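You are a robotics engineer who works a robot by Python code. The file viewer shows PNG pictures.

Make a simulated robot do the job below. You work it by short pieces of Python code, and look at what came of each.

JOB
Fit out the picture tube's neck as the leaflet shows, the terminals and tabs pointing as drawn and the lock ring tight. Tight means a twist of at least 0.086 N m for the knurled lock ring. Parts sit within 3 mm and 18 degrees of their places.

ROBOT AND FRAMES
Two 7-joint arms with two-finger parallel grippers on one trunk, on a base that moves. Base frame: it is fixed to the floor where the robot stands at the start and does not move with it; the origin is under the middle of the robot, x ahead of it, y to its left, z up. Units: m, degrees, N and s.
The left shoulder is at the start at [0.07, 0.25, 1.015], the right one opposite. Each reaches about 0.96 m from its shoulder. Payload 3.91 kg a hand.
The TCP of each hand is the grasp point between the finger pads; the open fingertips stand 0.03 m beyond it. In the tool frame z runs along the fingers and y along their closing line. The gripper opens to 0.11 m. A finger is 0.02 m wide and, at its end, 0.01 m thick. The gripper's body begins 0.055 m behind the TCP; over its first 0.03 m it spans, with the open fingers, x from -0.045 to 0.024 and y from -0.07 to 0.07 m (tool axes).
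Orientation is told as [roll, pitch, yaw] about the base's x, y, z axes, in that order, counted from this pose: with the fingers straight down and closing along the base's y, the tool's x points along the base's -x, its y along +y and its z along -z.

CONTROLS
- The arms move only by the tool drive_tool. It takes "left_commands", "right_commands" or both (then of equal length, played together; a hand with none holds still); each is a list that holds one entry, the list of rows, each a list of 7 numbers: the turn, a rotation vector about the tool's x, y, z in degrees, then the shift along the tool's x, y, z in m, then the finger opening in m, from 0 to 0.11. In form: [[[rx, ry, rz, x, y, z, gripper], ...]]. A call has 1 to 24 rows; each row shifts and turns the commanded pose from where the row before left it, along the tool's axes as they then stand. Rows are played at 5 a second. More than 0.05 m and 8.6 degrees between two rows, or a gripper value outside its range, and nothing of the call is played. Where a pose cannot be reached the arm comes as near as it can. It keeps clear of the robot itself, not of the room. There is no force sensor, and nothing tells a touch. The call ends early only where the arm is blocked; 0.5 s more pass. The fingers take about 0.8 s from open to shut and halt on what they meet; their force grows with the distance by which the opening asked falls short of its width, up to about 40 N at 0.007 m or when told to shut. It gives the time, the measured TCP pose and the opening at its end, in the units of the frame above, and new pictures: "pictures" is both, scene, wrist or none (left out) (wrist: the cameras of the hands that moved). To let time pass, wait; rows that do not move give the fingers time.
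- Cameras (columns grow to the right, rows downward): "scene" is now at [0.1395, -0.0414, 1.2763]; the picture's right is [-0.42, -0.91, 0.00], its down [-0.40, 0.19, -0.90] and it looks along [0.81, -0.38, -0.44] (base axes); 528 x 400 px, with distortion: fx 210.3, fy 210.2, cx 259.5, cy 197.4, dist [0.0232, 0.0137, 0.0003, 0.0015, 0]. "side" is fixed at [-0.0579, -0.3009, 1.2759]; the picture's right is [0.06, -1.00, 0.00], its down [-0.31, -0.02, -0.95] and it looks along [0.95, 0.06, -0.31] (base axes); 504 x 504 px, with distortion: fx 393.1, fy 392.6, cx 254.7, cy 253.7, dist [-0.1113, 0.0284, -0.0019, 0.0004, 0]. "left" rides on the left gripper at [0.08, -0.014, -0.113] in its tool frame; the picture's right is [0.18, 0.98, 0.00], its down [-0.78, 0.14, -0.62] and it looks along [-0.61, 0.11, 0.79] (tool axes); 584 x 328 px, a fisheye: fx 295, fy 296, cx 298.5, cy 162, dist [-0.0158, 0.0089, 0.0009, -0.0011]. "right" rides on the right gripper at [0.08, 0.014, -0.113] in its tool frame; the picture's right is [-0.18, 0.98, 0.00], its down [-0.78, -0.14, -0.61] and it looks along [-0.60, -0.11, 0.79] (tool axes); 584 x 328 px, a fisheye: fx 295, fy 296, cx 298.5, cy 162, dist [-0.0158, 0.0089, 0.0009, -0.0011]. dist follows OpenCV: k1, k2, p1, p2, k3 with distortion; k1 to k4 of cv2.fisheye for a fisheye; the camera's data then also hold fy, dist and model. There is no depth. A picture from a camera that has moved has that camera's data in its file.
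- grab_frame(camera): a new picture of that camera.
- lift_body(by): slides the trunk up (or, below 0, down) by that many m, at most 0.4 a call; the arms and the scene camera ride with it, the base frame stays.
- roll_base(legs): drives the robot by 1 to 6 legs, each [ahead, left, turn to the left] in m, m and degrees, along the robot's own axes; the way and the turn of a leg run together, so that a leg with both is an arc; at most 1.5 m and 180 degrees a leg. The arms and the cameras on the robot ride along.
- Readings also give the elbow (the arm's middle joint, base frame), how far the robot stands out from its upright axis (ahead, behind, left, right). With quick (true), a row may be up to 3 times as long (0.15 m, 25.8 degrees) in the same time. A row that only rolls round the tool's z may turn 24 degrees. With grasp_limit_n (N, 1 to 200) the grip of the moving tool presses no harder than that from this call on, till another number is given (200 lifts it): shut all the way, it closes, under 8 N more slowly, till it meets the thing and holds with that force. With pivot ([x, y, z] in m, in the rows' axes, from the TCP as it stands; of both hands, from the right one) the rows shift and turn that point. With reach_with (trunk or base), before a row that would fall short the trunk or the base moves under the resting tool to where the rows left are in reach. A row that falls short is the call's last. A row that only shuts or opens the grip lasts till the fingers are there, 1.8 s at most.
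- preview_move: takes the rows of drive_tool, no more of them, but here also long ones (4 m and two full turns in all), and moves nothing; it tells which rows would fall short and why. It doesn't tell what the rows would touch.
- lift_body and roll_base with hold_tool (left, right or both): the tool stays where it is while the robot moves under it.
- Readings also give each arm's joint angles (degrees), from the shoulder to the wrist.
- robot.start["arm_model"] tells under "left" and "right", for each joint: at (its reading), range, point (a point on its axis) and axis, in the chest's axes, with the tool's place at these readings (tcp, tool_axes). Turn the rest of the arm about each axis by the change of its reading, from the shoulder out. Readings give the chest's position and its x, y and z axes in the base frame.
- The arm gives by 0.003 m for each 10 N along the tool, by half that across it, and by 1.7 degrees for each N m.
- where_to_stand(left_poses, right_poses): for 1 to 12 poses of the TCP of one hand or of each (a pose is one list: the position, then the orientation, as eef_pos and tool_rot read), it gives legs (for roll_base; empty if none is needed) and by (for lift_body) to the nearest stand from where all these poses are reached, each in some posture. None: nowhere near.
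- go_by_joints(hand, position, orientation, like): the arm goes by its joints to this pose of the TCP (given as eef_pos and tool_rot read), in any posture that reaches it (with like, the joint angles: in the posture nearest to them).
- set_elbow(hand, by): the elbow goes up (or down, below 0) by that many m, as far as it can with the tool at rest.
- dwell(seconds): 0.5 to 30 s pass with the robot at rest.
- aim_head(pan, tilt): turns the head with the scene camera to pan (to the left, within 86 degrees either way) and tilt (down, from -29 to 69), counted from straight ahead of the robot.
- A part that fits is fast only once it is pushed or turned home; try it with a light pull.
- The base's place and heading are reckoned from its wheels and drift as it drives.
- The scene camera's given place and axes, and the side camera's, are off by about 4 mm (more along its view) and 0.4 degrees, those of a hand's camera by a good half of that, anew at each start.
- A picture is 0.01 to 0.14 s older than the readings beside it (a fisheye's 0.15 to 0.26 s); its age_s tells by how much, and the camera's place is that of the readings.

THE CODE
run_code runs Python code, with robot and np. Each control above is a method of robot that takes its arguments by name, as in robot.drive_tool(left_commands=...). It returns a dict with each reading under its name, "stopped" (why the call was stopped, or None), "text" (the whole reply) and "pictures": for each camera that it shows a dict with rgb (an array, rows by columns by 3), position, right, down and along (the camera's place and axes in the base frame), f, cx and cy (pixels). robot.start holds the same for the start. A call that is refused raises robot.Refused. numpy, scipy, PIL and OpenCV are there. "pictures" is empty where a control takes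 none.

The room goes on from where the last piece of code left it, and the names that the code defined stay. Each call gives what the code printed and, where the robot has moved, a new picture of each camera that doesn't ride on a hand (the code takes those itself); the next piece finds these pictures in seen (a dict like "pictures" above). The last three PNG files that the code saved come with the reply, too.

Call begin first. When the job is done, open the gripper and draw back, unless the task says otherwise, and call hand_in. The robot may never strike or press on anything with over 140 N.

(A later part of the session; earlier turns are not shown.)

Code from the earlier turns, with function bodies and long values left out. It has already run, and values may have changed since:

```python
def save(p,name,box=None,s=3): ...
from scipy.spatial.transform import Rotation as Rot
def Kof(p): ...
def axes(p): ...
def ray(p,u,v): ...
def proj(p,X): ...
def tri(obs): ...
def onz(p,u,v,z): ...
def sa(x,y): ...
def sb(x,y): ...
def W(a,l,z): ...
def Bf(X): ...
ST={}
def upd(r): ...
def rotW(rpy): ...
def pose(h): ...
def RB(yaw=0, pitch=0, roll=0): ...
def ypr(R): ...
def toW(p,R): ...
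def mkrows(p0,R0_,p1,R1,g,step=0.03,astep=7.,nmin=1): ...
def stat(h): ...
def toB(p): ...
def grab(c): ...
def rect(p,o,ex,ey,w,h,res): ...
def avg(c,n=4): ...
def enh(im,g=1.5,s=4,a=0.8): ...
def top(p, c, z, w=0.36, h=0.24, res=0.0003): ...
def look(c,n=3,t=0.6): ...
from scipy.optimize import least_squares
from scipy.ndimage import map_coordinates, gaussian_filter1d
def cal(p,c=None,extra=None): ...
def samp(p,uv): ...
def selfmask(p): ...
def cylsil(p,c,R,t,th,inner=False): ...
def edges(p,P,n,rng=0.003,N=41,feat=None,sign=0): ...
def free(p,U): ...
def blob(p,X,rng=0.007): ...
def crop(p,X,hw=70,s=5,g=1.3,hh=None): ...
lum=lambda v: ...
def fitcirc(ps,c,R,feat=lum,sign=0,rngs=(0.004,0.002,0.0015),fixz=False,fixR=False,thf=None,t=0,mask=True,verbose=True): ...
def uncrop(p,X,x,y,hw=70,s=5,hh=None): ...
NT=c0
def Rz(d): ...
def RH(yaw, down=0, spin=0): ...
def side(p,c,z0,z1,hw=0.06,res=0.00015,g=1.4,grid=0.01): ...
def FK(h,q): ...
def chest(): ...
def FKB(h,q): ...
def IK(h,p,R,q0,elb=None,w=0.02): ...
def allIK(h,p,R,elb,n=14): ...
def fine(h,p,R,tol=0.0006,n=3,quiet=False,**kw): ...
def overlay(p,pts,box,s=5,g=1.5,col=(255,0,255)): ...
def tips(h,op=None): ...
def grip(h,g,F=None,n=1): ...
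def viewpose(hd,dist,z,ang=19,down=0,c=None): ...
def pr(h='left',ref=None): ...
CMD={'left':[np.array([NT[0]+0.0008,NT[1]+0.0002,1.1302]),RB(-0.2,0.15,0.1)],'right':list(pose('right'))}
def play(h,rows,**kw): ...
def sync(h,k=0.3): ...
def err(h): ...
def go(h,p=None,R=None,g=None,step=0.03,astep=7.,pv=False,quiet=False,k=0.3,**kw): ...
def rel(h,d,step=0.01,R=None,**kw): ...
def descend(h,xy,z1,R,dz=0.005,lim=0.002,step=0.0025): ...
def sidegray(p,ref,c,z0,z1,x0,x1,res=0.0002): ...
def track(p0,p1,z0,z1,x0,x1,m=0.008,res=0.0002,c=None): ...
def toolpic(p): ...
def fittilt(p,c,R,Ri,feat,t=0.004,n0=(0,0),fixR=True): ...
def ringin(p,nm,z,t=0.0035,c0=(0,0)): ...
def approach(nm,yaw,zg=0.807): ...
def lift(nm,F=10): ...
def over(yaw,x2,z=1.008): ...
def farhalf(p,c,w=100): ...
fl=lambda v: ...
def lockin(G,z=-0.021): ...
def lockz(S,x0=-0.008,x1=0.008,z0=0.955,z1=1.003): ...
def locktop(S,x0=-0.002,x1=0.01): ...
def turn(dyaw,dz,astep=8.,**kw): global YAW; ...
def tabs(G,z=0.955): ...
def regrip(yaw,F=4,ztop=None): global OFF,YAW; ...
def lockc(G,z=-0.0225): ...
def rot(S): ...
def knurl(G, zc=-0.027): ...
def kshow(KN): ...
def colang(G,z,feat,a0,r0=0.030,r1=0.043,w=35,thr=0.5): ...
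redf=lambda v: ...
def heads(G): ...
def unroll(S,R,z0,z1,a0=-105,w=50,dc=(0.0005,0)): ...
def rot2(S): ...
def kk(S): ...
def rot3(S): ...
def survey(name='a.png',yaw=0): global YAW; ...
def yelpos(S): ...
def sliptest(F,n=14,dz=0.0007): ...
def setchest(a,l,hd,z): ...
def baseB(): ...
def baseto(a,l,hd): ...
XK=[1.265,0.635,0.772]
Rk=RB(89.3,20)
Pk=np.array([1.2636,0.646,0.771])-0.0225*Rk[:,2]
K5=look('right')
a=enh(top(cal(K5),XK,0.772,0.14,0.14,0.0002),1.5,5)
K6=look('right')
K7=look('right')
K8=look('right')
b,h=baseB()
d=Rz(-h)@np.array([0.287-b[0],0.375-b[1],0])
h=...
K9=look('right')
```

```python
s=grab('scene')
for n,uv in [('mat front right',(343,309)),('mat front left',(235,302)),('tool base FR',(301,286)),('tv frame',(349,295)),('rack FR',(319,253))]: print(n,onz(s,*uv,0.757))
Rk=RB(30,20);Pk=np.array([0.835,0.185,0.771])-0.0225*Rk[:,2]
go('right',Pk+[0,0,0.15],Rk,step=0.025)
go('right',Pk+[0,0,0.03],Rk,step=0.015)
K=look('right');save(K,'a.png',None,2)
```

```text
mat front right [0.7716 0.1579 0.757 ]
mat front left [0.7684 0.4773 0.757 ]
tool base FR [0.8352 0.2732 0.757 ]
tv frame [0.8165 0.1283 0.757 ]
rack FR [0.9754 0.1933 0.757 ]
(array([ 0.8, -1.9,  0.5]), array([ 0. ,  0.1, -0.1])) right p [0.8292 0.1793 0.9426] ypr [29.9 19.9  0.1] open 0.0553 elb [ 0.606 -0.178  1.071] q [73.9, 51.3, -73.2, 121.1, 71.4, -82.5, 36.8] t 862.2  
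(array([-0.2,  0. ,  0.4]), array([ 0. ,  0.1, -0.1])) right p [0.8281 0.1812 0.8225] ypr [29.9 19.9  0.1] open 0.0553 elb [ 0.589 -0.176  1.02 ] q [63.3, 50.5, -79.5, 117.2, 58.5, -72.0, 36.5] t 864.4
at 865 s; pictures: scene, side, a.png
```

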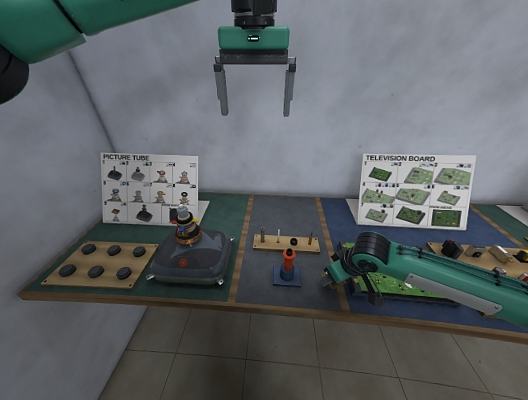

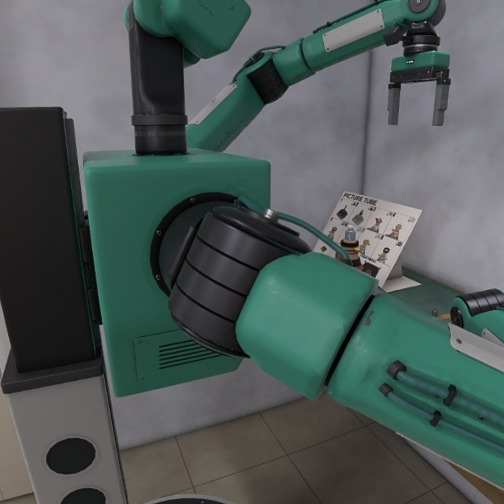

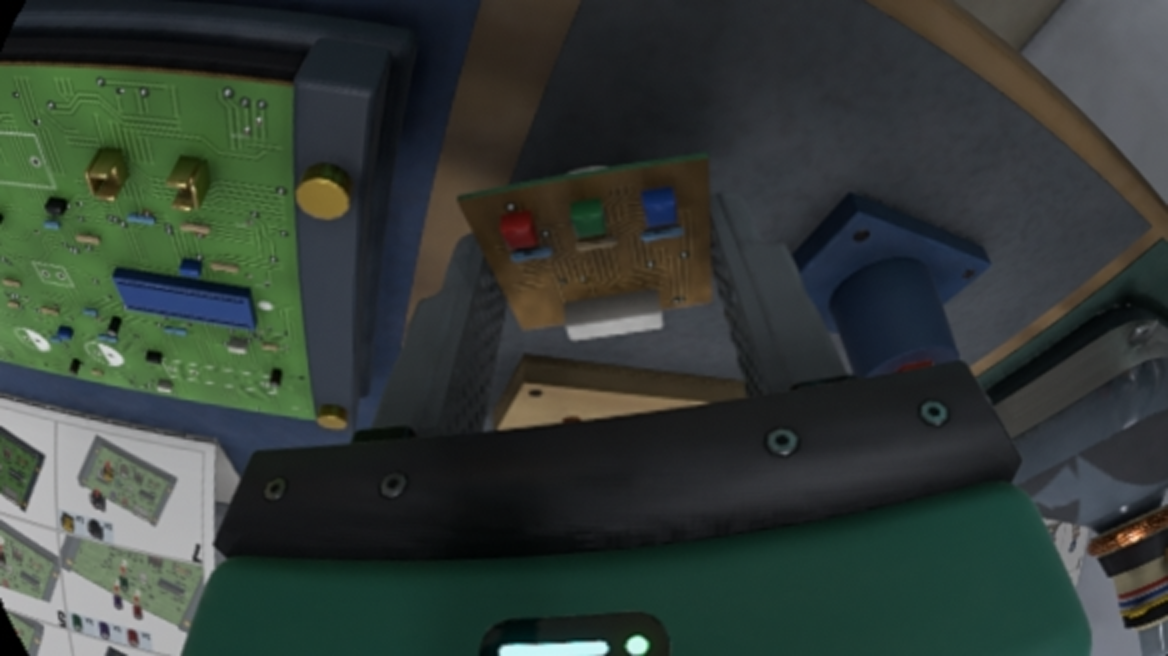

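```python
Rk=RB(12,20);Pk=np.array([0.83,0.193,0.771])-0.0225*Rk[:,2]
go('right',Pk+[0,0,0.03],Rk,step=0.01,astep=5)
go('right',Pk+[0,0,0.008],Rk,step=0.005)
descend('right',Pk,0.789,Rk,dz=0.0015,lim=0.0022,step=0.001)
stat('right');K=look('right')
grip('right',0.078)
Kb=look('right')
go('right',CMD['right'][0]-0.05*Rk[:,2],Rk,step=0.01)
Kc=look('right')
save(np.hstack([overlay(p,[],(190,0,420,200),2.2,1.8) for p in(K,Kb,Kc)]),'a.png',None,1)
```

```text
(array([-0.5, -0.9,  0.3]), array([ 0. , -0.1,  0.1])) right p [0.8219 0.1905 0.8224] ypr [12.1 20.1 -0. ] open 0.0553 elb [ 0.602 -0.159  1.008] q [61.4, 47.0, -78.2, 119.1, 51.4, -80.0, 58.3] t 866.2  
(array([-1.5,  0.1,  0.1]), array([0.1, 0. , 0.1])) right p [0.821  0.1915 0.8002] ypr [12.1 20.   0.1] open 0.0553 elb [ 0.601 -0.158  1.   ] q [60.3, 46.6, -80.3, 117.5, 49.3, -77.5, 58.5] t 867.6  
0.7987 (array([0.1, 1. , 0. ]), array([ 0. , -0. ,  0.2])) 0.0553
0.7972 (array([0.3, 1.2, 0. ]), array([ 0. , -0. ,  0.2])) 0.0553
0.7957 (array([ 1. , -0.6, -1.2]), array([ 0. , -0. ,  0.2])) 0.0553
0.7942 (array([1.1, 0.1, 0.4]), array([ 0. , -0. ,  0.2])) 0.0553
0.7927 (array([-0.9,  0.5,  0.6]), array([ 0. , -0. ,  0.2])) 0.0553
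0.7912 (array([-0.8,  0.5,  2.1]), array([0.1, 0. , 0.2])) 0.0553
0.7897 (array([-0.9,  0.6,  3.5]), array([ 0. , -0.1,  0.2])) 0.0553
contact
right p [0.8216 0.192  0.7932] ypr [12.2 20.1  0. ] open 0.0553 elb [ 0.599 -0.157  0.996] q [59.6, 46.5, -80.4, 116.9, 48.5, -76.8, 58.3] t 872.1  
right p [0.8214 0.1906 0.7907] ypr [12.  20.3  0. ] open 0.0784 elb [ 0.599 -0.159  0.993] q [59.5, 46.6, -80.5, 117.0, 48.3, -76.7, 58.4] t 873.8  
(array([-0.2, -1. , -0.8]), array([ 0.1, -0.3,  0. ])) right p [0.8055 0.1869 0.8358] ypr [12.  20.3  0. ] open 0.0784 elb [ 0.597 -0.169  1.011] q [61.9, 48.8, -77.9, 122.7, 52.0, -81.3, 59.6] t 875.9
at 876 s; pictures: scene, side, a.png
```

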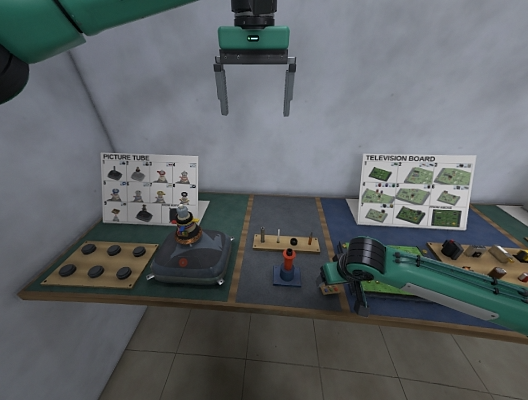

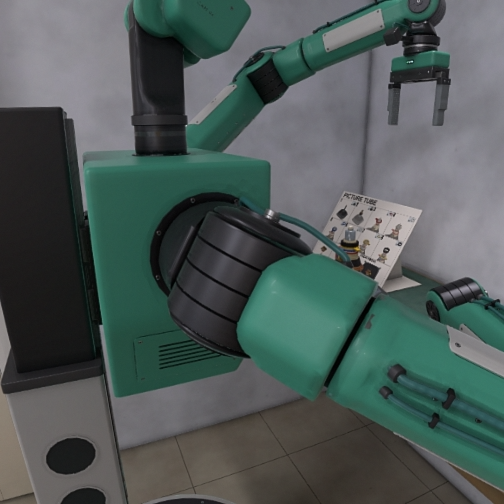

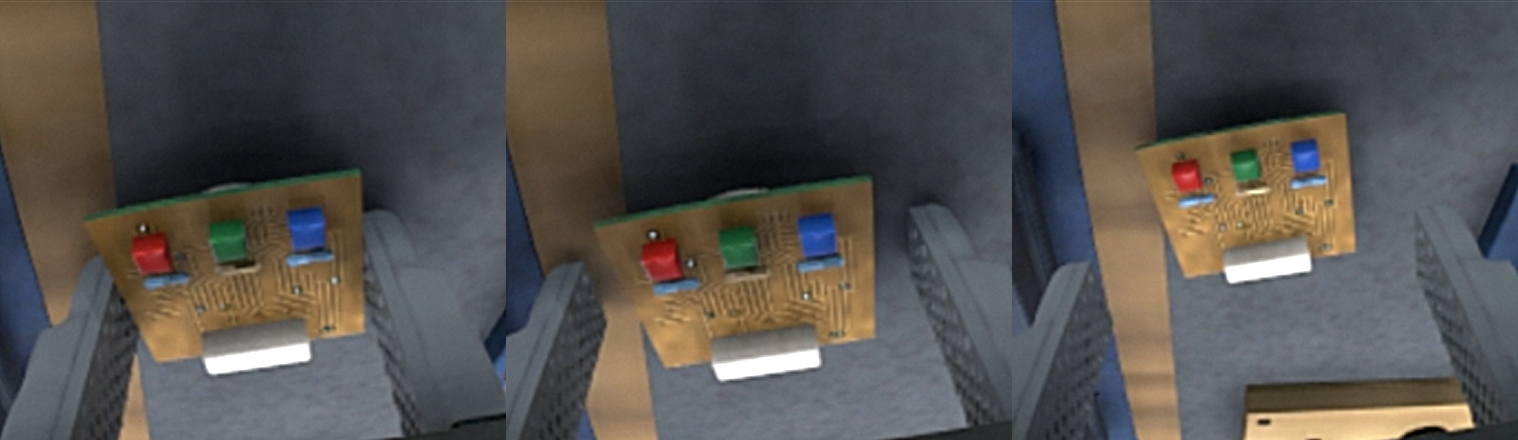

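```python
sync('right',0.7)
go('right',[0.80,0.12,1.05],RB(25,20),step=0.025)
go('right',[0.82,-0.08,1.15],RB(30,22),step=0.025,g=0.06)
go('left',[0.89,0.60,1.16],RB(0,0),g=0.085)
NV=[]
for pp,R in [([0.897,0.64,1.058],RB(0,0)),([0.897,0.64,1.058],RB(90,0)),([0.897,0.64,1.058],RB(-90,0)),([0.897,0.64,1.058],RB(-179,0))]:
    go('left',pp,R,astep=8.4); NV.append(look('left',4))
XN=[0.90,0.645,1.012]
save(np.vstack([np.hstack([crop(p,XN,40,8) for p in NV[i:i+2]]) for i in(0,2)]),'a.png',None,1)
```

```text
(array([ 0.5, -0.2,  0.7]), array([ 0. ,  0.2, -0.1])) right p [0.8005 0.1198 1.0507] ypr [24.9 19.8  0.1] open 0.0784 elb [ 0.568 -0.215  1.114] q [81.7, 59.3, -63.8, 124.3, 84.9, -92.3, 37.0] t 878.7  
(array([1.4, 2.5, 1. ]), array([-0.1,  0.3, -0.1])) right p [ 0.8214 -0.0775  1.151 ] ypr [29.9 21.7  0. ] open 0.0612 elb [ 0.473 -0.26   1.142] q [85.6, 74.2, -54.8, 104.7, 96.7, -98.2, 0.9] t 881.3  
(array([0.3, 0.1, 0.2]), array([-0.1,  0.2, -0.1])) left p [0.8903 0.6001 1.1602] ypr [-0.1 -0.2 -0.1] open 0.0892 elb [0.636 0.87  1.296] q [121.5, 41.5, -103.5, 91.4, 113.6, -97.2, 49.5] t 884.5  
(array([-0.4,  0.4,  2.1]), array([ 0.1,  0.1, -0.3])) left p [0.8966 0.6404 1.0601] ypr [-0.3 -0.1  0.1] open 0.0862 elb [0.63  0.901 1.249] q [114.3, 47.5, -107.0, 96.4, 106.0, -89.4, 47.2] t 887.2  
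(array([ 1.6, -1.2, -2.2]), array([-0.2, -0. ,  0.2])) left p [0.8986 0.6388 1.0558] ypr [90.2 -0.2  0. ] open 0.0859 elb [0.624 0.895 1.277] q [119.6, 46.1, -115.1, 96.5, 109.7, -84.8, 136.2] t 890.5  
!! None ['left hand out of reach, approached as far as the arm can: row 7 (row 7: joint 3, 7 at its end (1 is at the shoulder); short by 0.001 m and 8.0 degrees)']
(array([0., 0., 0.]), array([0., 0., 0.])) left p [0.8997 0.6399 1.0582] ypr [137.7   0.2   0.2] open 0.0859 elb [0.604 0.829 1.384] q [138.4, 33.1, -146.2, 95.9, 129.8, -67.2, 173.1] t 893.1  
!! None ['left hand out of reach, approached as far as the arm can: row 1 (row 1: joint 3, 7 at its end (1 is at the shoulder); short by 0.001 m and 7.0 degrees)']
(array([0., 0., 0.]), array([0., 0., 0.])) left p [0.899  0.6407 1.0576] ypr [138.3  -0.2   0.6] open 0.0859 elb [0.602 0.833 1.382] q [138.3, 33.5, -146.1, 95.9, 130.0, -67.2, 173.2] t 894.1
at 895 s; pictures: scene, side, a.png
```

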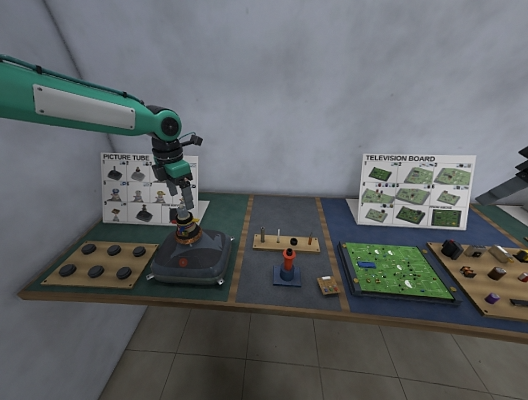

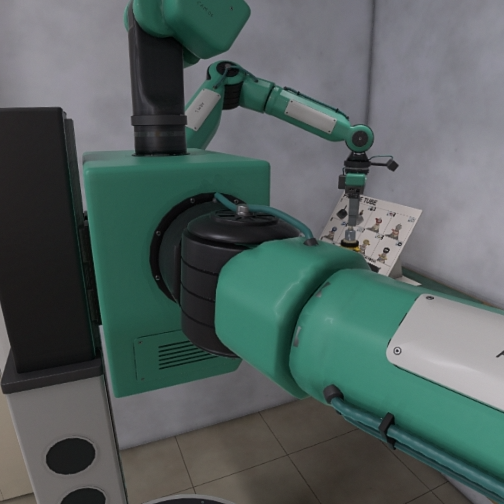

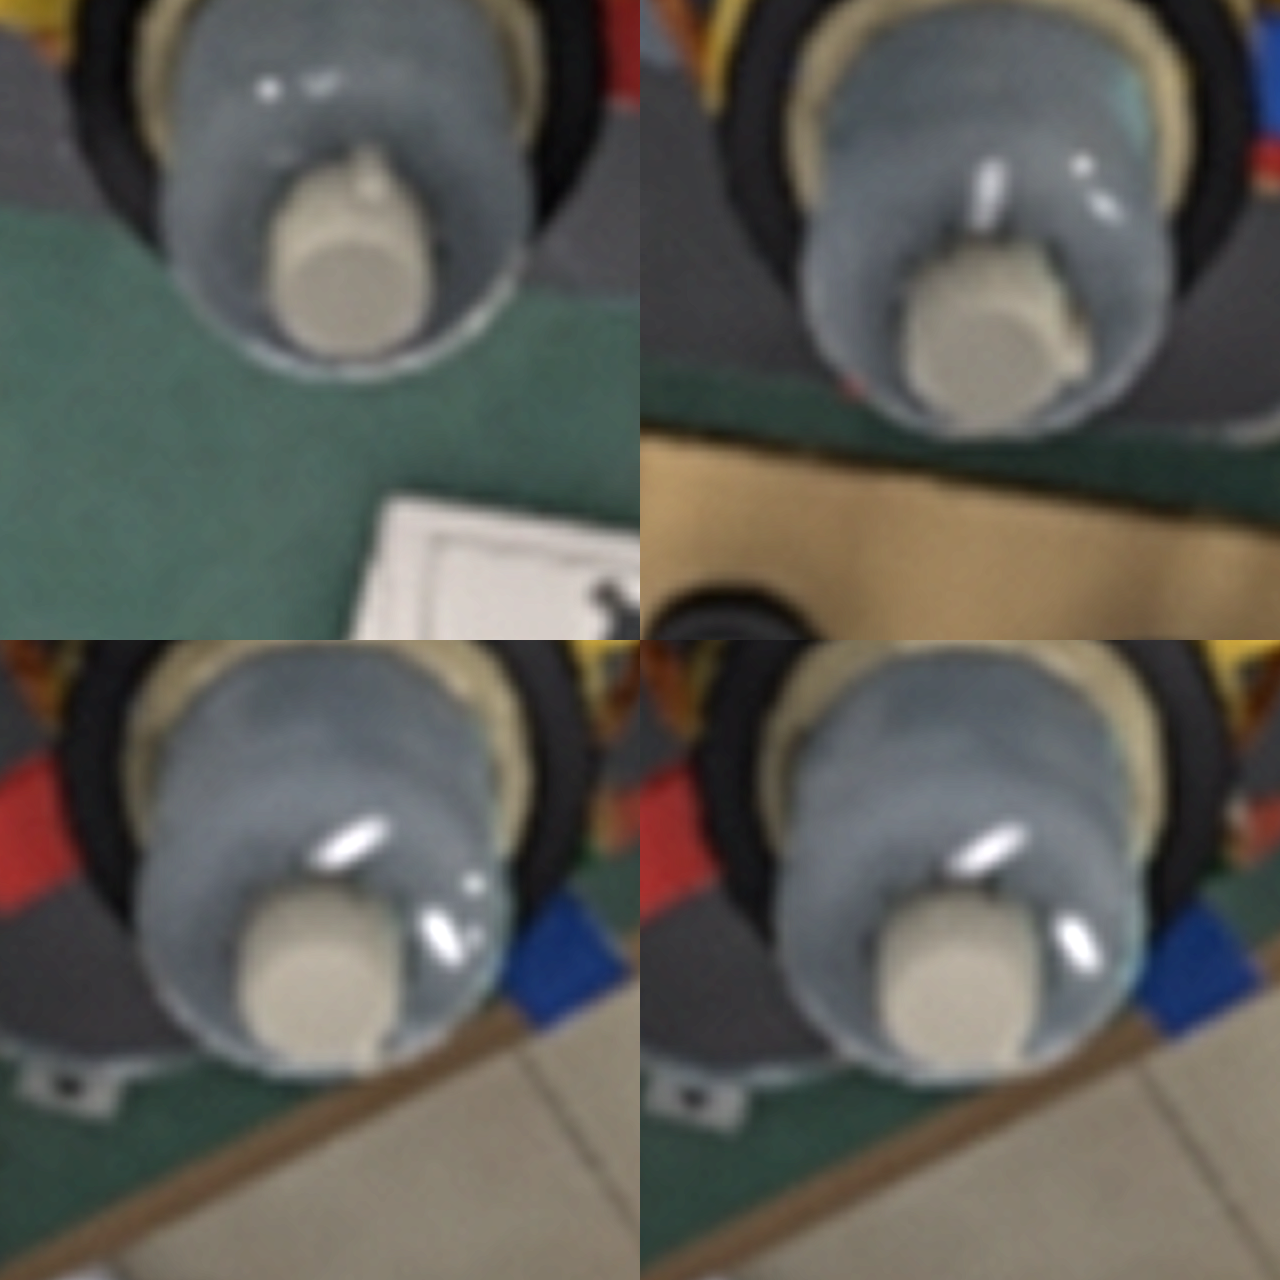

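```python
NV=NV[:3]
go('left',[0.897,0.64,1.07],RB(45,0),astep=8.4);go('left',[0.897,0.64,1.07],RB(-45,0),astep=8.4)
for pp,R in [([0.897,0.64,1.058],RB(-90,0)),([0.897,0.64,1.058],RB(-168,0))]:
    go('left',pp,R,astep=8.4); NV.append(look('left',4))
save(np.hstack([crop(p,XN,40,8) for p in NV[3:]]),'a.png',None,1)
c0,e=tri([uncrop(NV[0],XN,350,294,40,8),uncrop(NV[1],XN,983-640,366,40,8),uncrop(NV[2],XN,318,1012-640,40,8)]);print(c0,e)
```

```text
(array([ 0.9,  1.7, -0. ]), array([ 0.3,  0.3, -0.4])) left p [0.8979 0.6417 1.07  ] ypr [44.6 -0.   0.4] open 0.0859 elb [0.62  0.885 1.295] q [123.9, 44.3, -119.8, 95.7, 112.9, -83.9, 89.3] t 897.5  
(array([0.9, 0.8, 1.8]), array([0.3, 0.3, 0.1])) left p [0.8979 0.6408 1.0718] ypr [-44.9  -0.4   0. ] open 0.0859 elb [0.627 0.896 1.271] q [118.0, 46.3, -111.5, 95.8, 108.7, -87.9, 1.6] t 900.2  
(array([ 0.4, -0.4,  0.1]), array([0.1, 0.1, 0.1])) left p [0.8974 0.6396 1.0581] ypr [-89.9  -0.1  -0.1] open 0.0859 elb [0.628 0.899 1.249] q [114.4, 47.4, -107.4, 96.5, 106.1, -89.2, -42.4] t 901.7  
(array([0.4, 0.5, 1.1]), array([ 0.2,  0.2, -0. ])) left p [0.8974 0.6405 1.0591] ypr [-168.     0.2   -0.2] open 0.0859 elb [0.632 0.904 1.231] q [110.1, 48.1, -101.8, 96.6, 103.5, -92.0, -119.7] t 904.7  
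[0.8972 0.6471 1.0136] [0.0007, 0.0008, 0.0002]
at 905 s; pictures: scene, side, a.png
```

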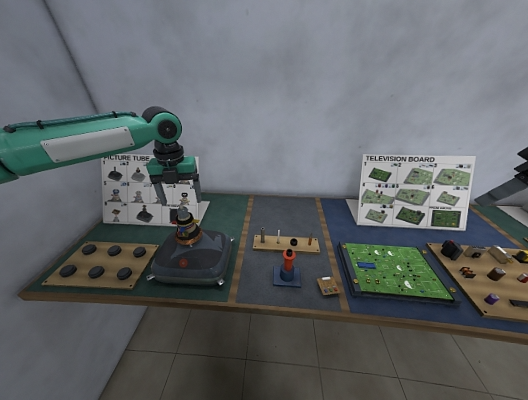

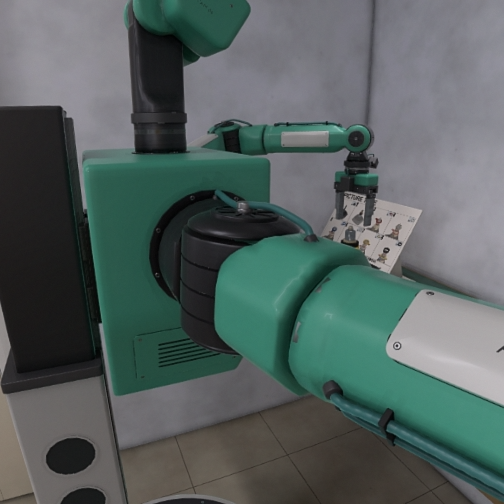

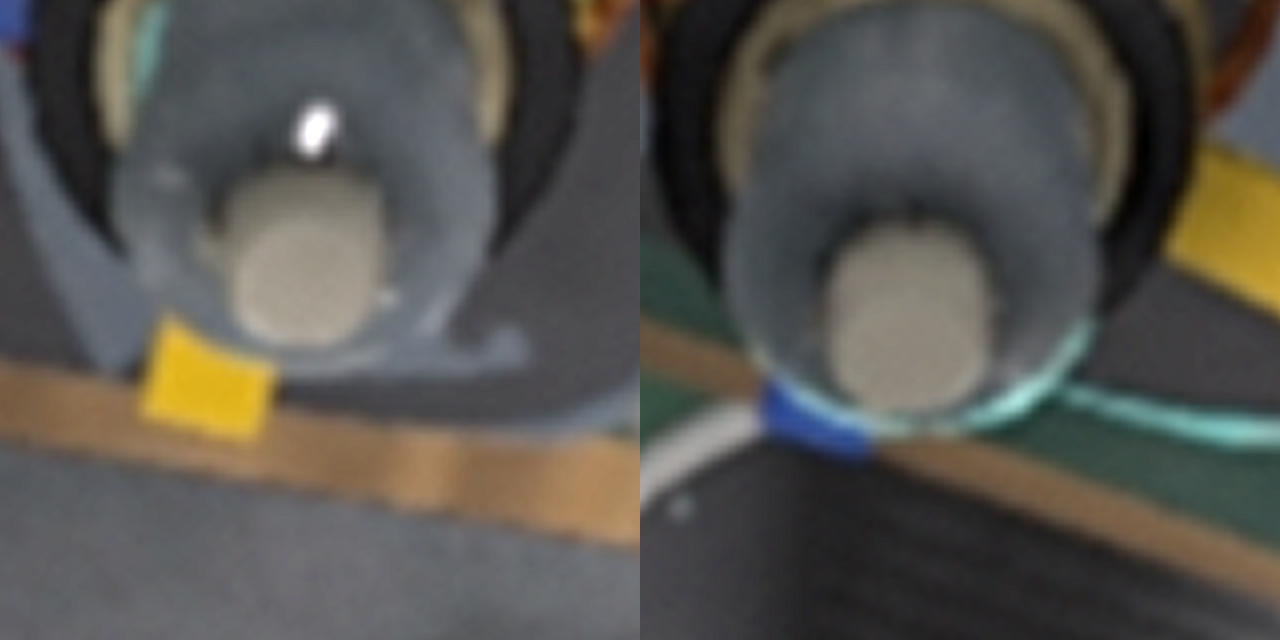

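```python
NT_old=NT.copy()
NT,e=tri([uncrop(NV[0],XN,350,294,40,8),uncrop(NV[1],XN,983-640,366,40,8),uncrop(NV[2],XN,318,1012-640,40,8),uncrop(NV[3],XN,302,287,40,8),uncrop(NV[4],XN,907-640,352,40,8)]);print(NT,e)
go('left',[0.88,0.55,1.10],RB(-168,0))
go('left',[0.83,0.193,1.05],RB(-168,0),g=0.078)
go('left',[0.83,0.193,0.92],RB(-168,0),step=0.02)
B1=look('left')
go('left',[0.83,0.193,0.84],RB(-168,0),step=0.015)
B2=look('left')
XK=[0.83,0.193,0.772]
save(np.hstack([enh(top(cal(p),XK,0.772,0.12,0.12,0.00016),1.5,6) for p in(B1,B2)]),'a.png',None,1)
save(enh(top(cal(NV[0]),NT,0.79,0.34,0.30,0.0004),1.5,3),'b.png',None,1)
```

```text
[0.8973 0.6475 1.0133] [0.0009, 0.0006, 0.0005, 0.0009, 0.0007]
(array([ 0. ,  0.3, -1.9]), array([0.3, 0.3, 0.2])) left p [0.88   0.5503 1.0981] ypr [-167.8    0.2   -0.3] open 0.0859 elb [0.666 0.855 1.261] q [113.0, 38.8, -98.6, 96.8, 108.3, -94.1, -109.5] t 906.6  
(array([-0.2, -0.8, -0.1]), array([ 0., -0.,  0.])) left p [0.8298 0.1922 1.0499] ypr [-168.   -0.    0.] open 0.0787 elb [0.737 0.554 1.256] q [108.1, -6.3, -96.9, 73.7, 109.6, -86.7, -88.7] t 909.8  
(array([-0.3, -0.8, -0.8]), array([-0., -0.,  0.])) left p [0.8297 0.1922 0.9192] ypr [-168.   -0.    0.] open 0.0787 elb [0.75  0.548 1.191] q [98.3, -6.9, -104.2, 76.1, 101.7, -77.3, -86.4] t 911.8  
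(array([ 1.5, -1.2,  1.7]), array([ 0. ,  0. , -0.1])) left p [0.8315 0.1918 0.8417] ypr [-168.1   -0.     0. ] open 0.0787 elb [0.756 0.537 1.142] q [92.2, -8.4, -109.0, 73.5, 97.6, -72.0, -86.8] t 914.2
at 915 s; pictures: scene, side, a.png, b.png
```

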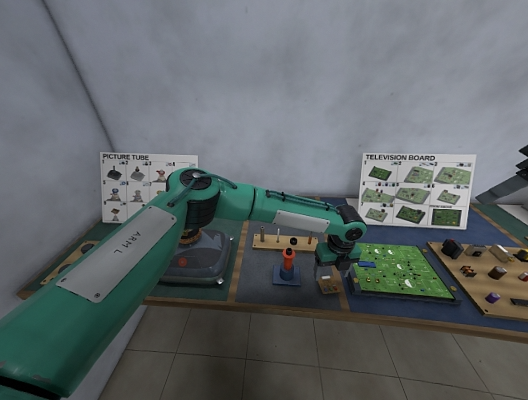

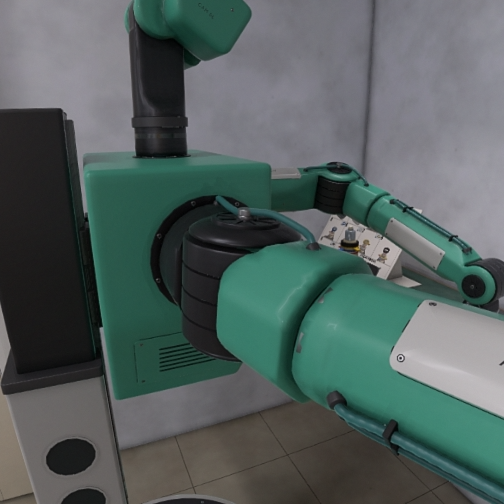

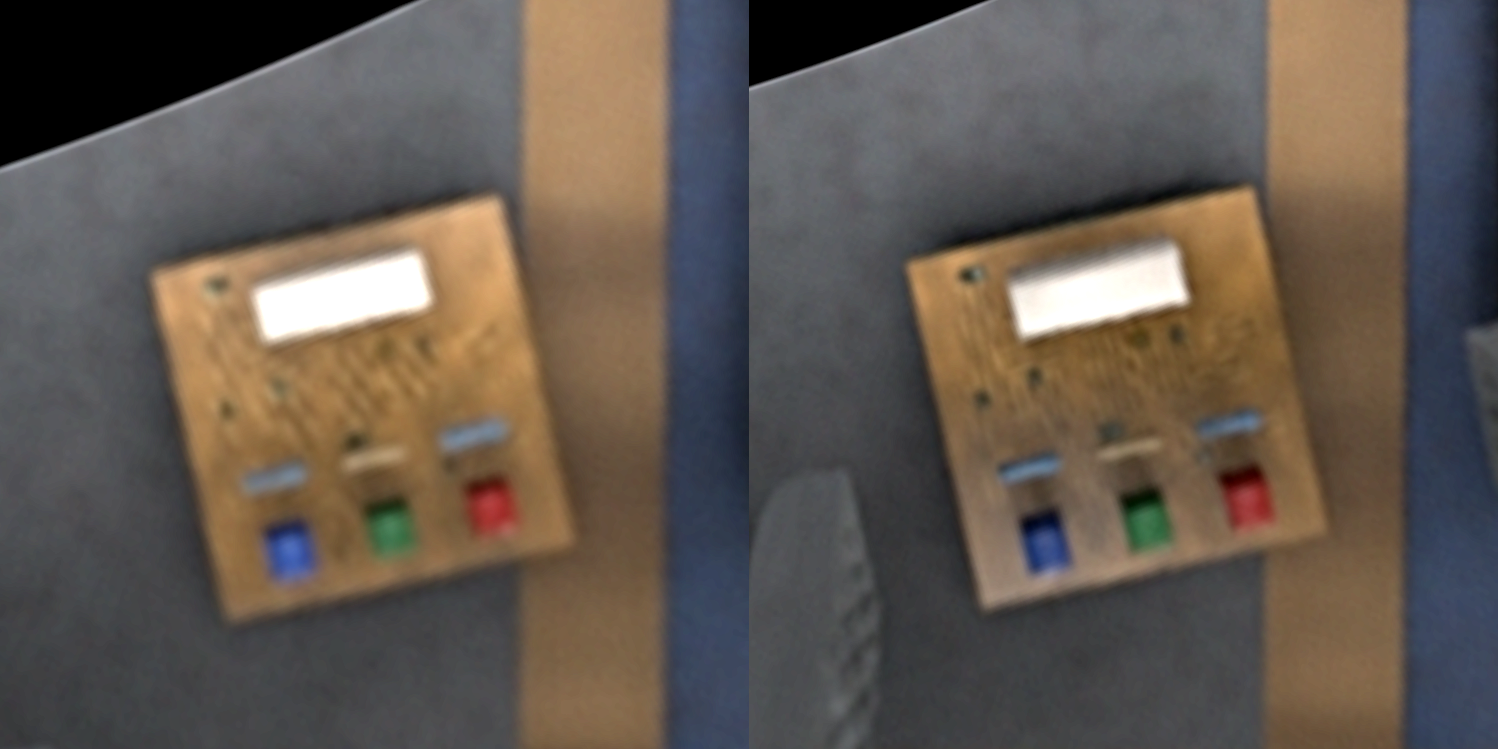

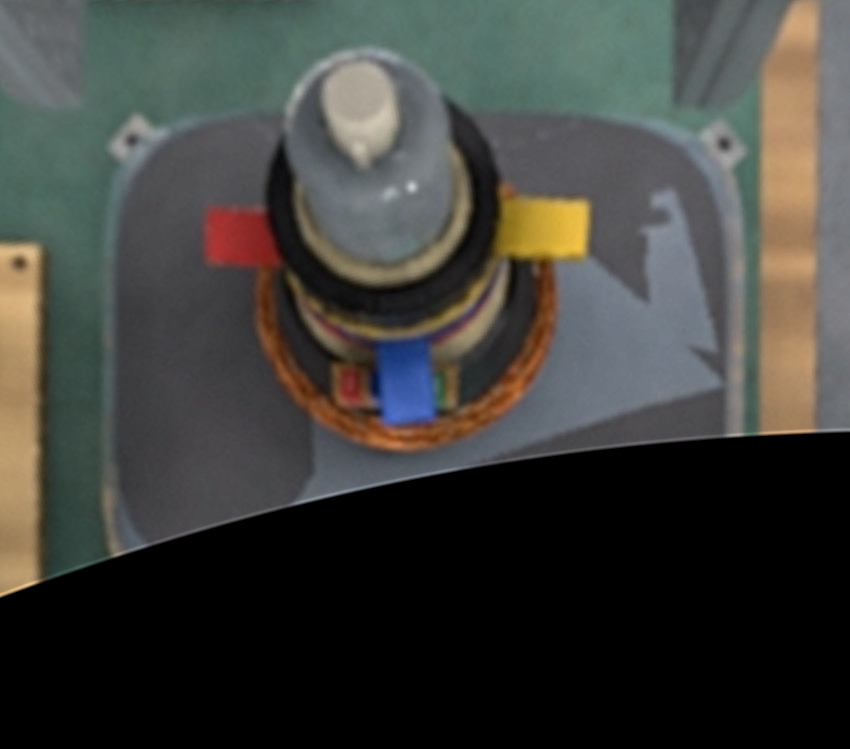

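```python
Rb=RB(-167.3,0)
go('left',[0.8245,0.1945,0.812],Rb,step=0.008,g=0.074)
go('left',[0.8245,0.1945,0.7935],Rb,step=0.004,k=0)
B3=look('left')
def boardview(p,z=-0.023):
    return enh(top(toolpic(p),(0,0),z,0.1,0.1,0.00014),1.5,6)
a=boardview(B3)
def corners(p,z=-0.023,hw=0.0288):
    q=toolpic(p);feat=lambda v:v[...,0]-v[...,2];x=np.array([0,0,0.,z]);s=np.linspace(-0.026,0.026,27)
    sides=[(np.array([1,0,0.]),np.array([0,1,0.])),(np.array([-1,0,0.]),np.array([0,1,0.])),(np.array([0,1,0.]),np.array([1,0,0.])),(np.array([0,-1,0.]),np.array([1,0,0.]))]
    x=np.array([0,0,z,0,0,0.])
    def mdl(x,n,t,ss):
        R=Rot.from_rotvec(x[3:]).as_matrix();return x[:3]+(n*hw+ss[:,None]*t)@R.T,np.tile(R@n,(len(ss),1)),R@t
    for rng in(0.004,0.002,0.0015):
        ob=[]
        for n,t in sides:
            P,N,_=mdl(x,n,t,s);U,ok,b,v=edges(q,P,N,rng,feat=feat,sign=-1);ok&=b>0.4*np.percentile(b,75);ob.append((n,t,s[ok],U[ok]))
        def f(x):
            o=[]
            for n,t,ss,U in ob:
                P,N,T=mdl(x,n,t,ss);u=proj(q,P);tg=proj(q,P+1e-4*T)-u;tg/=np.linalg.norm(tg,axis=1)[:,None];o.append(((U-u)*np.stack([tg[:,1],-tg[:,0]],1)).sum(1))
            return np.concatenate(o)
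        so=least_squares(f,x,loss='cauchy',f_scale=0.4,x_scale=[.001]*3+[.03]*3);x=so.x
    print('board mm',(x[:3]*1e3).round(1),'deg',np.degrees(x[3:]).round(1),'res',np.median(abs(so.fun)).round(2));return x
xb=corners(B3)
save(a,'a.png',None,1)
```

```text
(array([-0.4, -2.3, -0.4]), array([-0.2,  0.2,  0. ])) left p [0.8241 0.1922 0.8116] ypr [-167.3    0.2    0.2] open 0.0738 elb [0.752 0.539 1.127] q [89.8, -8.7, -111.0, 73.4, 96.0, -69.6, -85.2] t 916.3  
(array([-0.1, -0.4, -0.5]), array([-0.2,  0.2,  0. ])) left p [0.8244 0.1941 0.793 ] ypr [-167.3    0.2    0.2] open 0.0738 elb [0.754 0.537 1.117] q [88.0, -9.0, -111.8, 72.4, 94.7, -68.7, -85.4] t 917.7  
board mm [ -0.3   2.3 -19. ] deg [-1.7  0.6 -1. ] res 0.22
at 918 s; pictures: scene, side, a.png
```

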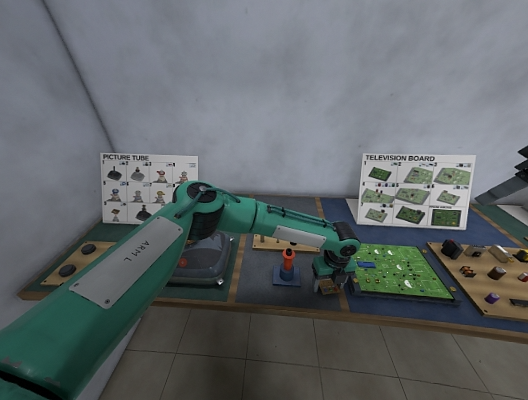

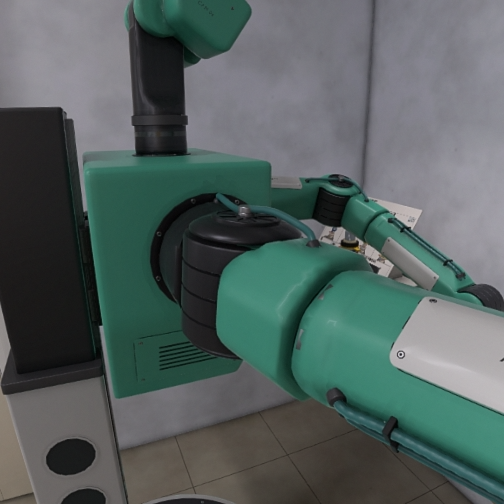

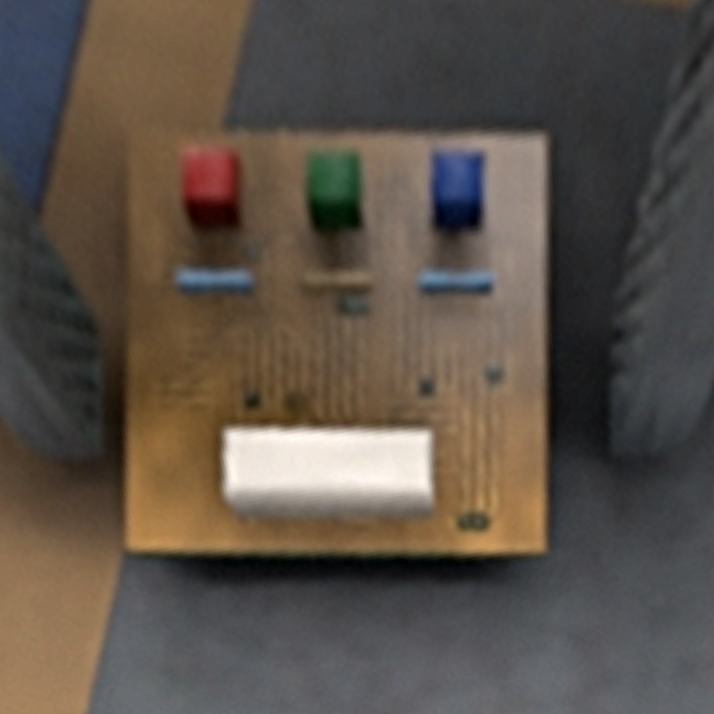

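```python
rel('left',Rz(-167.3)@np.array([0.0006,0.0016,0.002]))
B3=look('left');xb=corners(B3)
grip('left',0.0,10);B4=look('left');xb=corners(B4)
rel('left',[0,0,0.01],step=0.002);rel('left',[0,0,0.03],step=0.008);B5=look('left');xb=corners(B5);stat('left')
save(np.hstack([boardview(B4),boardview(B5)]),'a.png',None,1)
```

```text
board mm [ -0.6   0.4 -21.4] deg [-1.5  0.3 -0.7] res 0.19
left p [0.8235 0.1919 0.7956] ypr [-167.2   -0.     0.3] open 0.0556 elb [0.752 0.536 1.118] q [88.1, -9.0, -111.5, 72.6, 94.6, -68.7, -85.2] t 921.4  
board mm [ -1.    1.1 -22.1] deg [-0.5 -0.1 -0.2] res 0.2
board mm [ -0.8   1.  -21.5] deg [-2.  -1.5 -0.9] res 0.22
left p [0.8243 0.1925 0.8361] ypr [-167.2   -0.     0.3] open 0.0556 elb [0.753 0.538 1.15 ] q [92.7, -8.5, -110.4, 74.8, 98.3, -70.2, -85.0] t 925.3
at 925 s; pictures: scene, side, a.png
```

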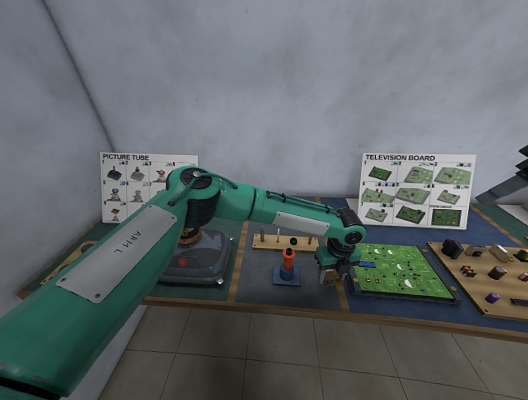

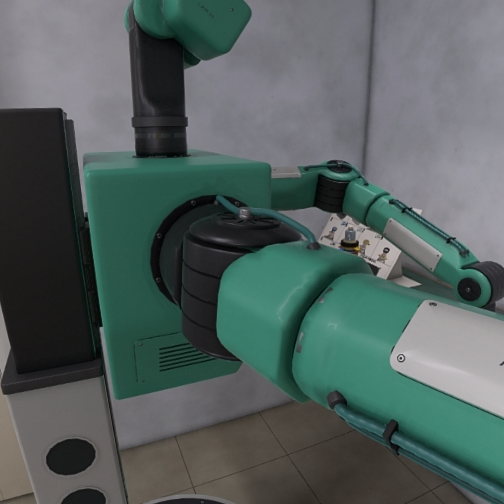

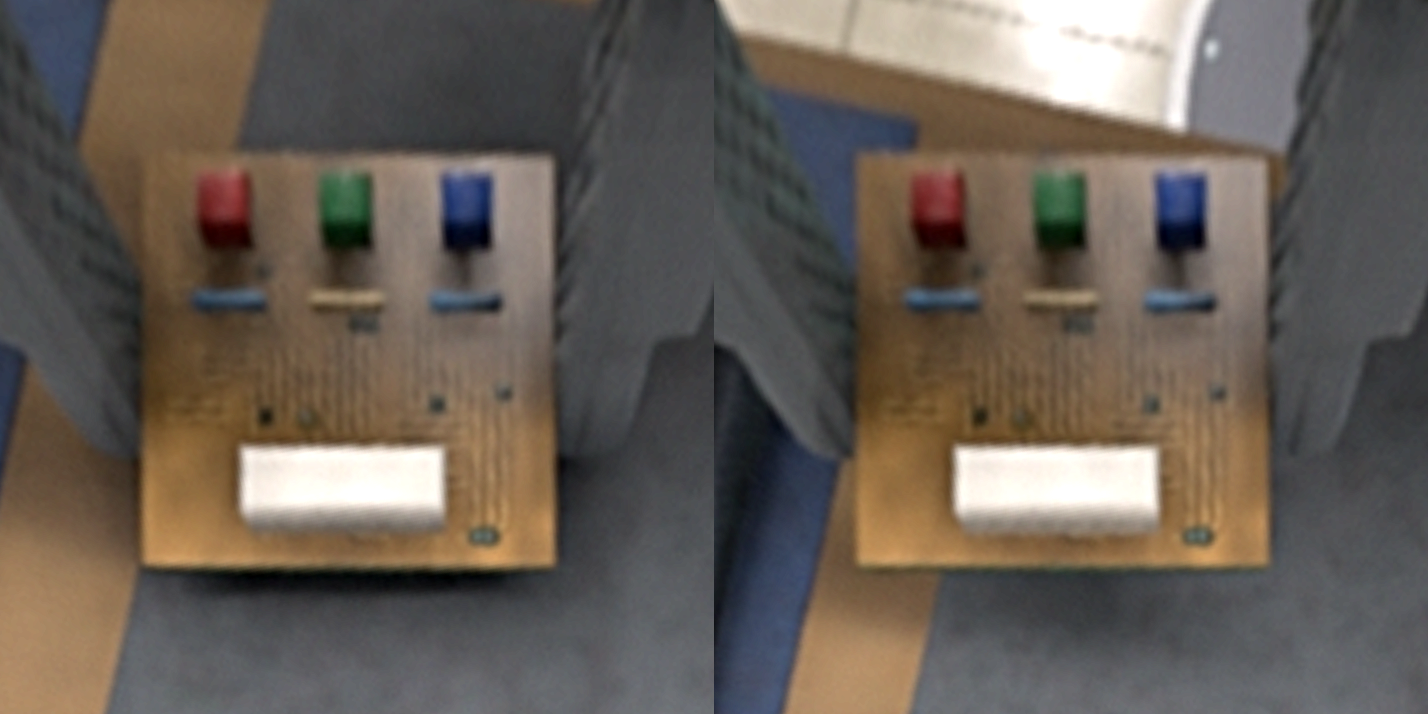

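```python
go('left',[0.83,0.20,1.10],Rb,step=0.025)
go('left',[0.88,0.45,1.15],RB(-85,0),astep=6)
go('left',[NT[0],NT[1],1.18],RB(0,0),astep=6)
go('right',[0.80,0.10,1.15],RH(35,15,-90),astep=8,g=0.06)
go('right',[0.81,0.33,1.08],RH(45,0,-90),astep=8)
pp,R=viewpose(75,0.25,1.005);go('right',pp,R,step=0.02)
S=look('right',4);save(crop(S,[NT[0],NT[1],1.15],45,10,2.2),'a.png',None,1);save(side(S,NT,0.98,1.18,0.06,0.0002),'b.png',None,1)
```

```text
(array([ 0.8,  0.8, -0.5]), array([-0.3, -0.1,  0.1])) left p [0.8308 0.2008 1.0995] ypr [-167.2   -0.     0.3] open 0.0556 elb [0.729 0.563 1.282] q [112.1, -5.1, -94.8, 72.6, 112.9, -89.9, -89.5] t 928.0  
(array([ 0.3,  1.2, -0.8]), array([-0.2, -0. ,  0.2])) left p [0.8803 0.4512 1.1492] ypr [-84.8   0.2   0. ] open 0.0556 elb [0.682 0.769 1.329] q [122.8, 24.8, -105.5, 88.8, 119.3, -89.9, -24.0] t 931.3  
(array([-1.5,  0.1,  0. ]), array([ 0.2, -0. , -0.3])) left p [0.8957 0.6476 1.18  ] ypr [-0.3 -0.   0.2] open 0.0556 elb [0.592 0.869 1.35 ] q [135.3, 40.9, -122.2, 88.4, 122.3, -91.9, 39.1] t 934.6  
(array([-1.1,  0.6,  1.7]), array([-0. ,  0.2,  0.1])) right p [0.7989 0.1006 1.1517] ypr [125.1   0.1 -74.8] open 0.0612 elb [ 0.405 -0.272  1.125] q [68.6, 84.4, -53.9, 136.2, 68.2, -31.1, -58.3] t 937.8  
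(array([ 1.9,  2.8, -1.7]), array([ 0.1, -0.1,  0.2])) right p [0.8119 0.3328 1.0783] ypr [135.2  -0.  -90.1] open 0.0612 elb [ 0.593 -0.14   0.956] q [51.5, 43.1, -58.5, 135.0, 8.7, -39.6, -33.4] t 940.6  
(array([-0.1,  0.1,  0.4]), array([-0. , -0.2, -0.2])) right p [0.8293 0.5445 1.0194] ypr [145.8  -0.2 -90.1] open 0.0612 elb [0.669 0.039 0.9  ] q [52.2, 14.0, -69.4, 112.0, 0.6, -34.4, -38.4] t 943.6
at 944 s; pictures: scene, side, a.png, b.png
```

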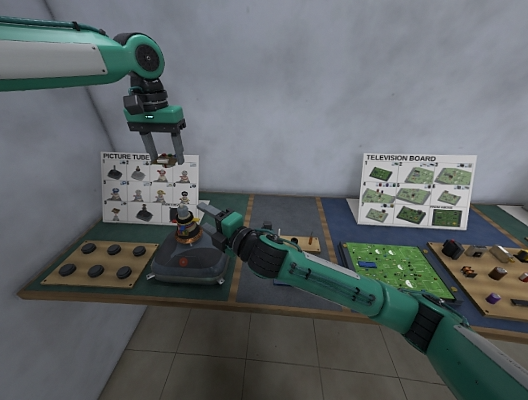

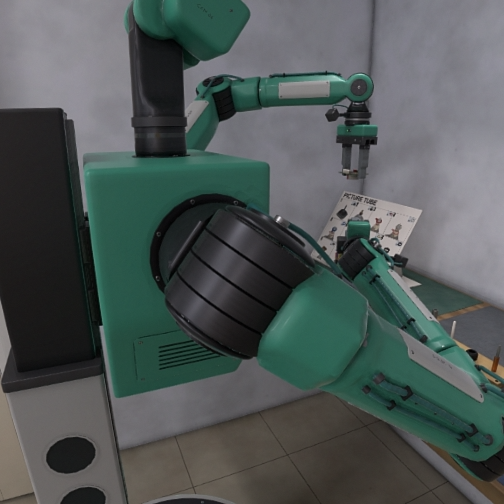

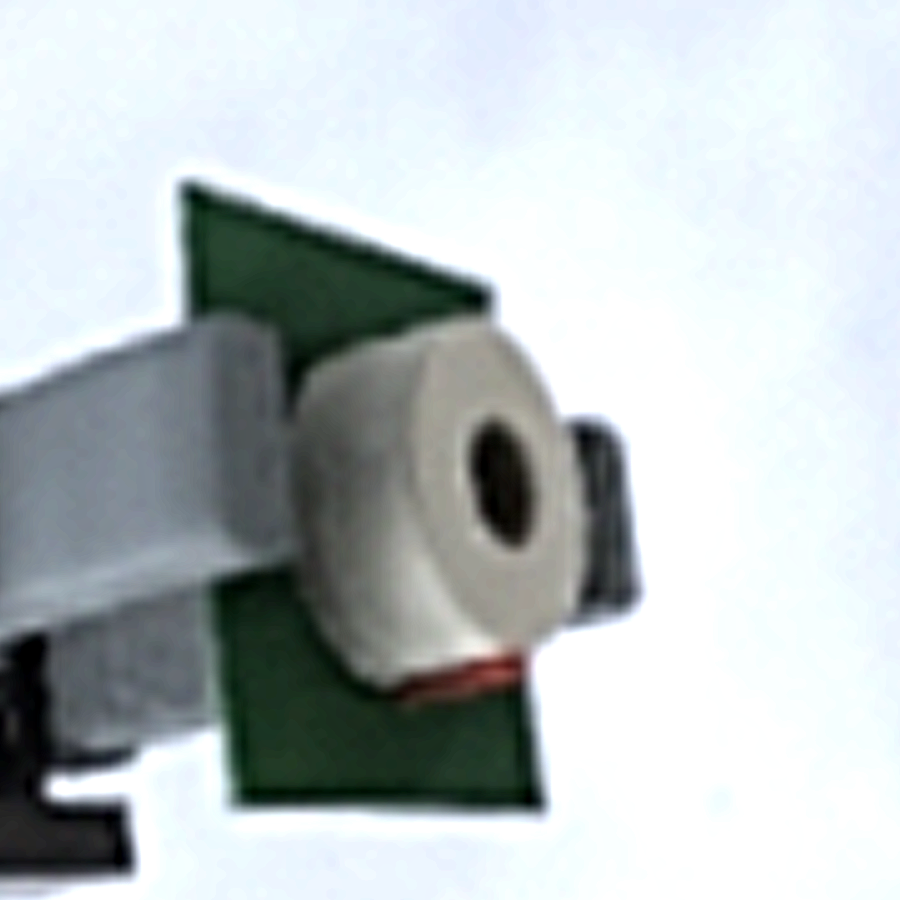

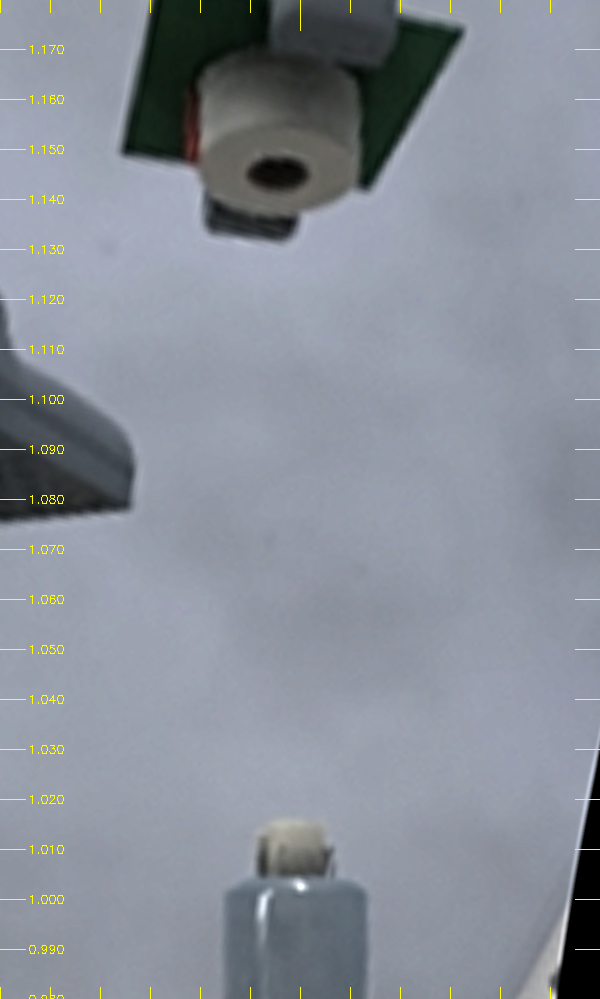

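```python
xy=NT[:2]+[0.0005,-0.0004]
go('left',[*xy,1.10],RB(-0.3,0),step=0.015)
go('left',[*xy,1.07],RB(-0.3,0),step=0.008)
go('left',[*xy,1.057],RB(-0.3,0),step=0.003,k=0)
def widths(S,zs,hw=0.026):
    out=[]
    for z0,z1,r in zs:
        a=sidegray(S,S,NT,z0,z1,-hw,hw,0.00005).mean(0);x=-hw+(np.arange(len(a))+.5)*0.00005
        g=np.linalg.norm(gaussian_filter1d(a,8,axis=0,order=1),axis=1);e=[]
        for s in(-1,1):
            m=abs(x-s*r)<0.0035;e.append(x[m][g[m].argmax()])
        out.append((round((e[0]+e[1])/2*1e3,2),round((e[1]-e[0])*1e3,1)))
    return out
S=look('right',5);save(side(S,NT,0.98,1.05,0.04,0.00008,grid=0.005),'a.png',None,1)
print(widths(S,[(0.985,0.998,0.0145),(1.0125,1.0145,0.006),(1.020,1.024,0.016)]))
GI=look('left',4);save(overlay(GI,[],(190,0,410,200),4,1.6),'b.png',None,1)
```

```text
(array([ 0.8, -1.4,  0.8]), array([ 0.2, -0. , -0.1])) left p [0.8986 0.6457 1.1008] ypr [-0.4 -0.   0.2] open 0.0556 elb [0.607 0.877 1.324] q [130.0, 42.8, -124.2, 94.2, 117.8, -84.1, 41.8] t 946.5  
(array([-0.3, -0.9,  0.3]), array([ 0.2, -0. , -0.1])) left p [0.8975 0.6462 1.0703] ypr [-0.4 -0.   0.2] open 0.0556 elb [0.611 0.887 1.302] q [126.4, 44.0, -122.8, 95.7, 114.6, -82.5, 43.3] t 947.7  
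(array([ 0.4, -0.4, -1.8]), array([ 0.2, -0. , -0.1])) left p [0.8982 0.6467 1.0552] ypr [-0.4 -0.   0.2] open 0.0556 elb [0.613 0.885 1.296] q [125.2, 44.3, -123.0, 96.3, 113.6, -81.3, 43.7] t 949.1  
[(np.float64(-0.85), np.float64(28.6)), (np.float64(-1.47), np.float64(13.0)), (np.float64(-2.95), np.float64(33.0))]
at 950 s; pictures: scene, side, a.png, b.png
```

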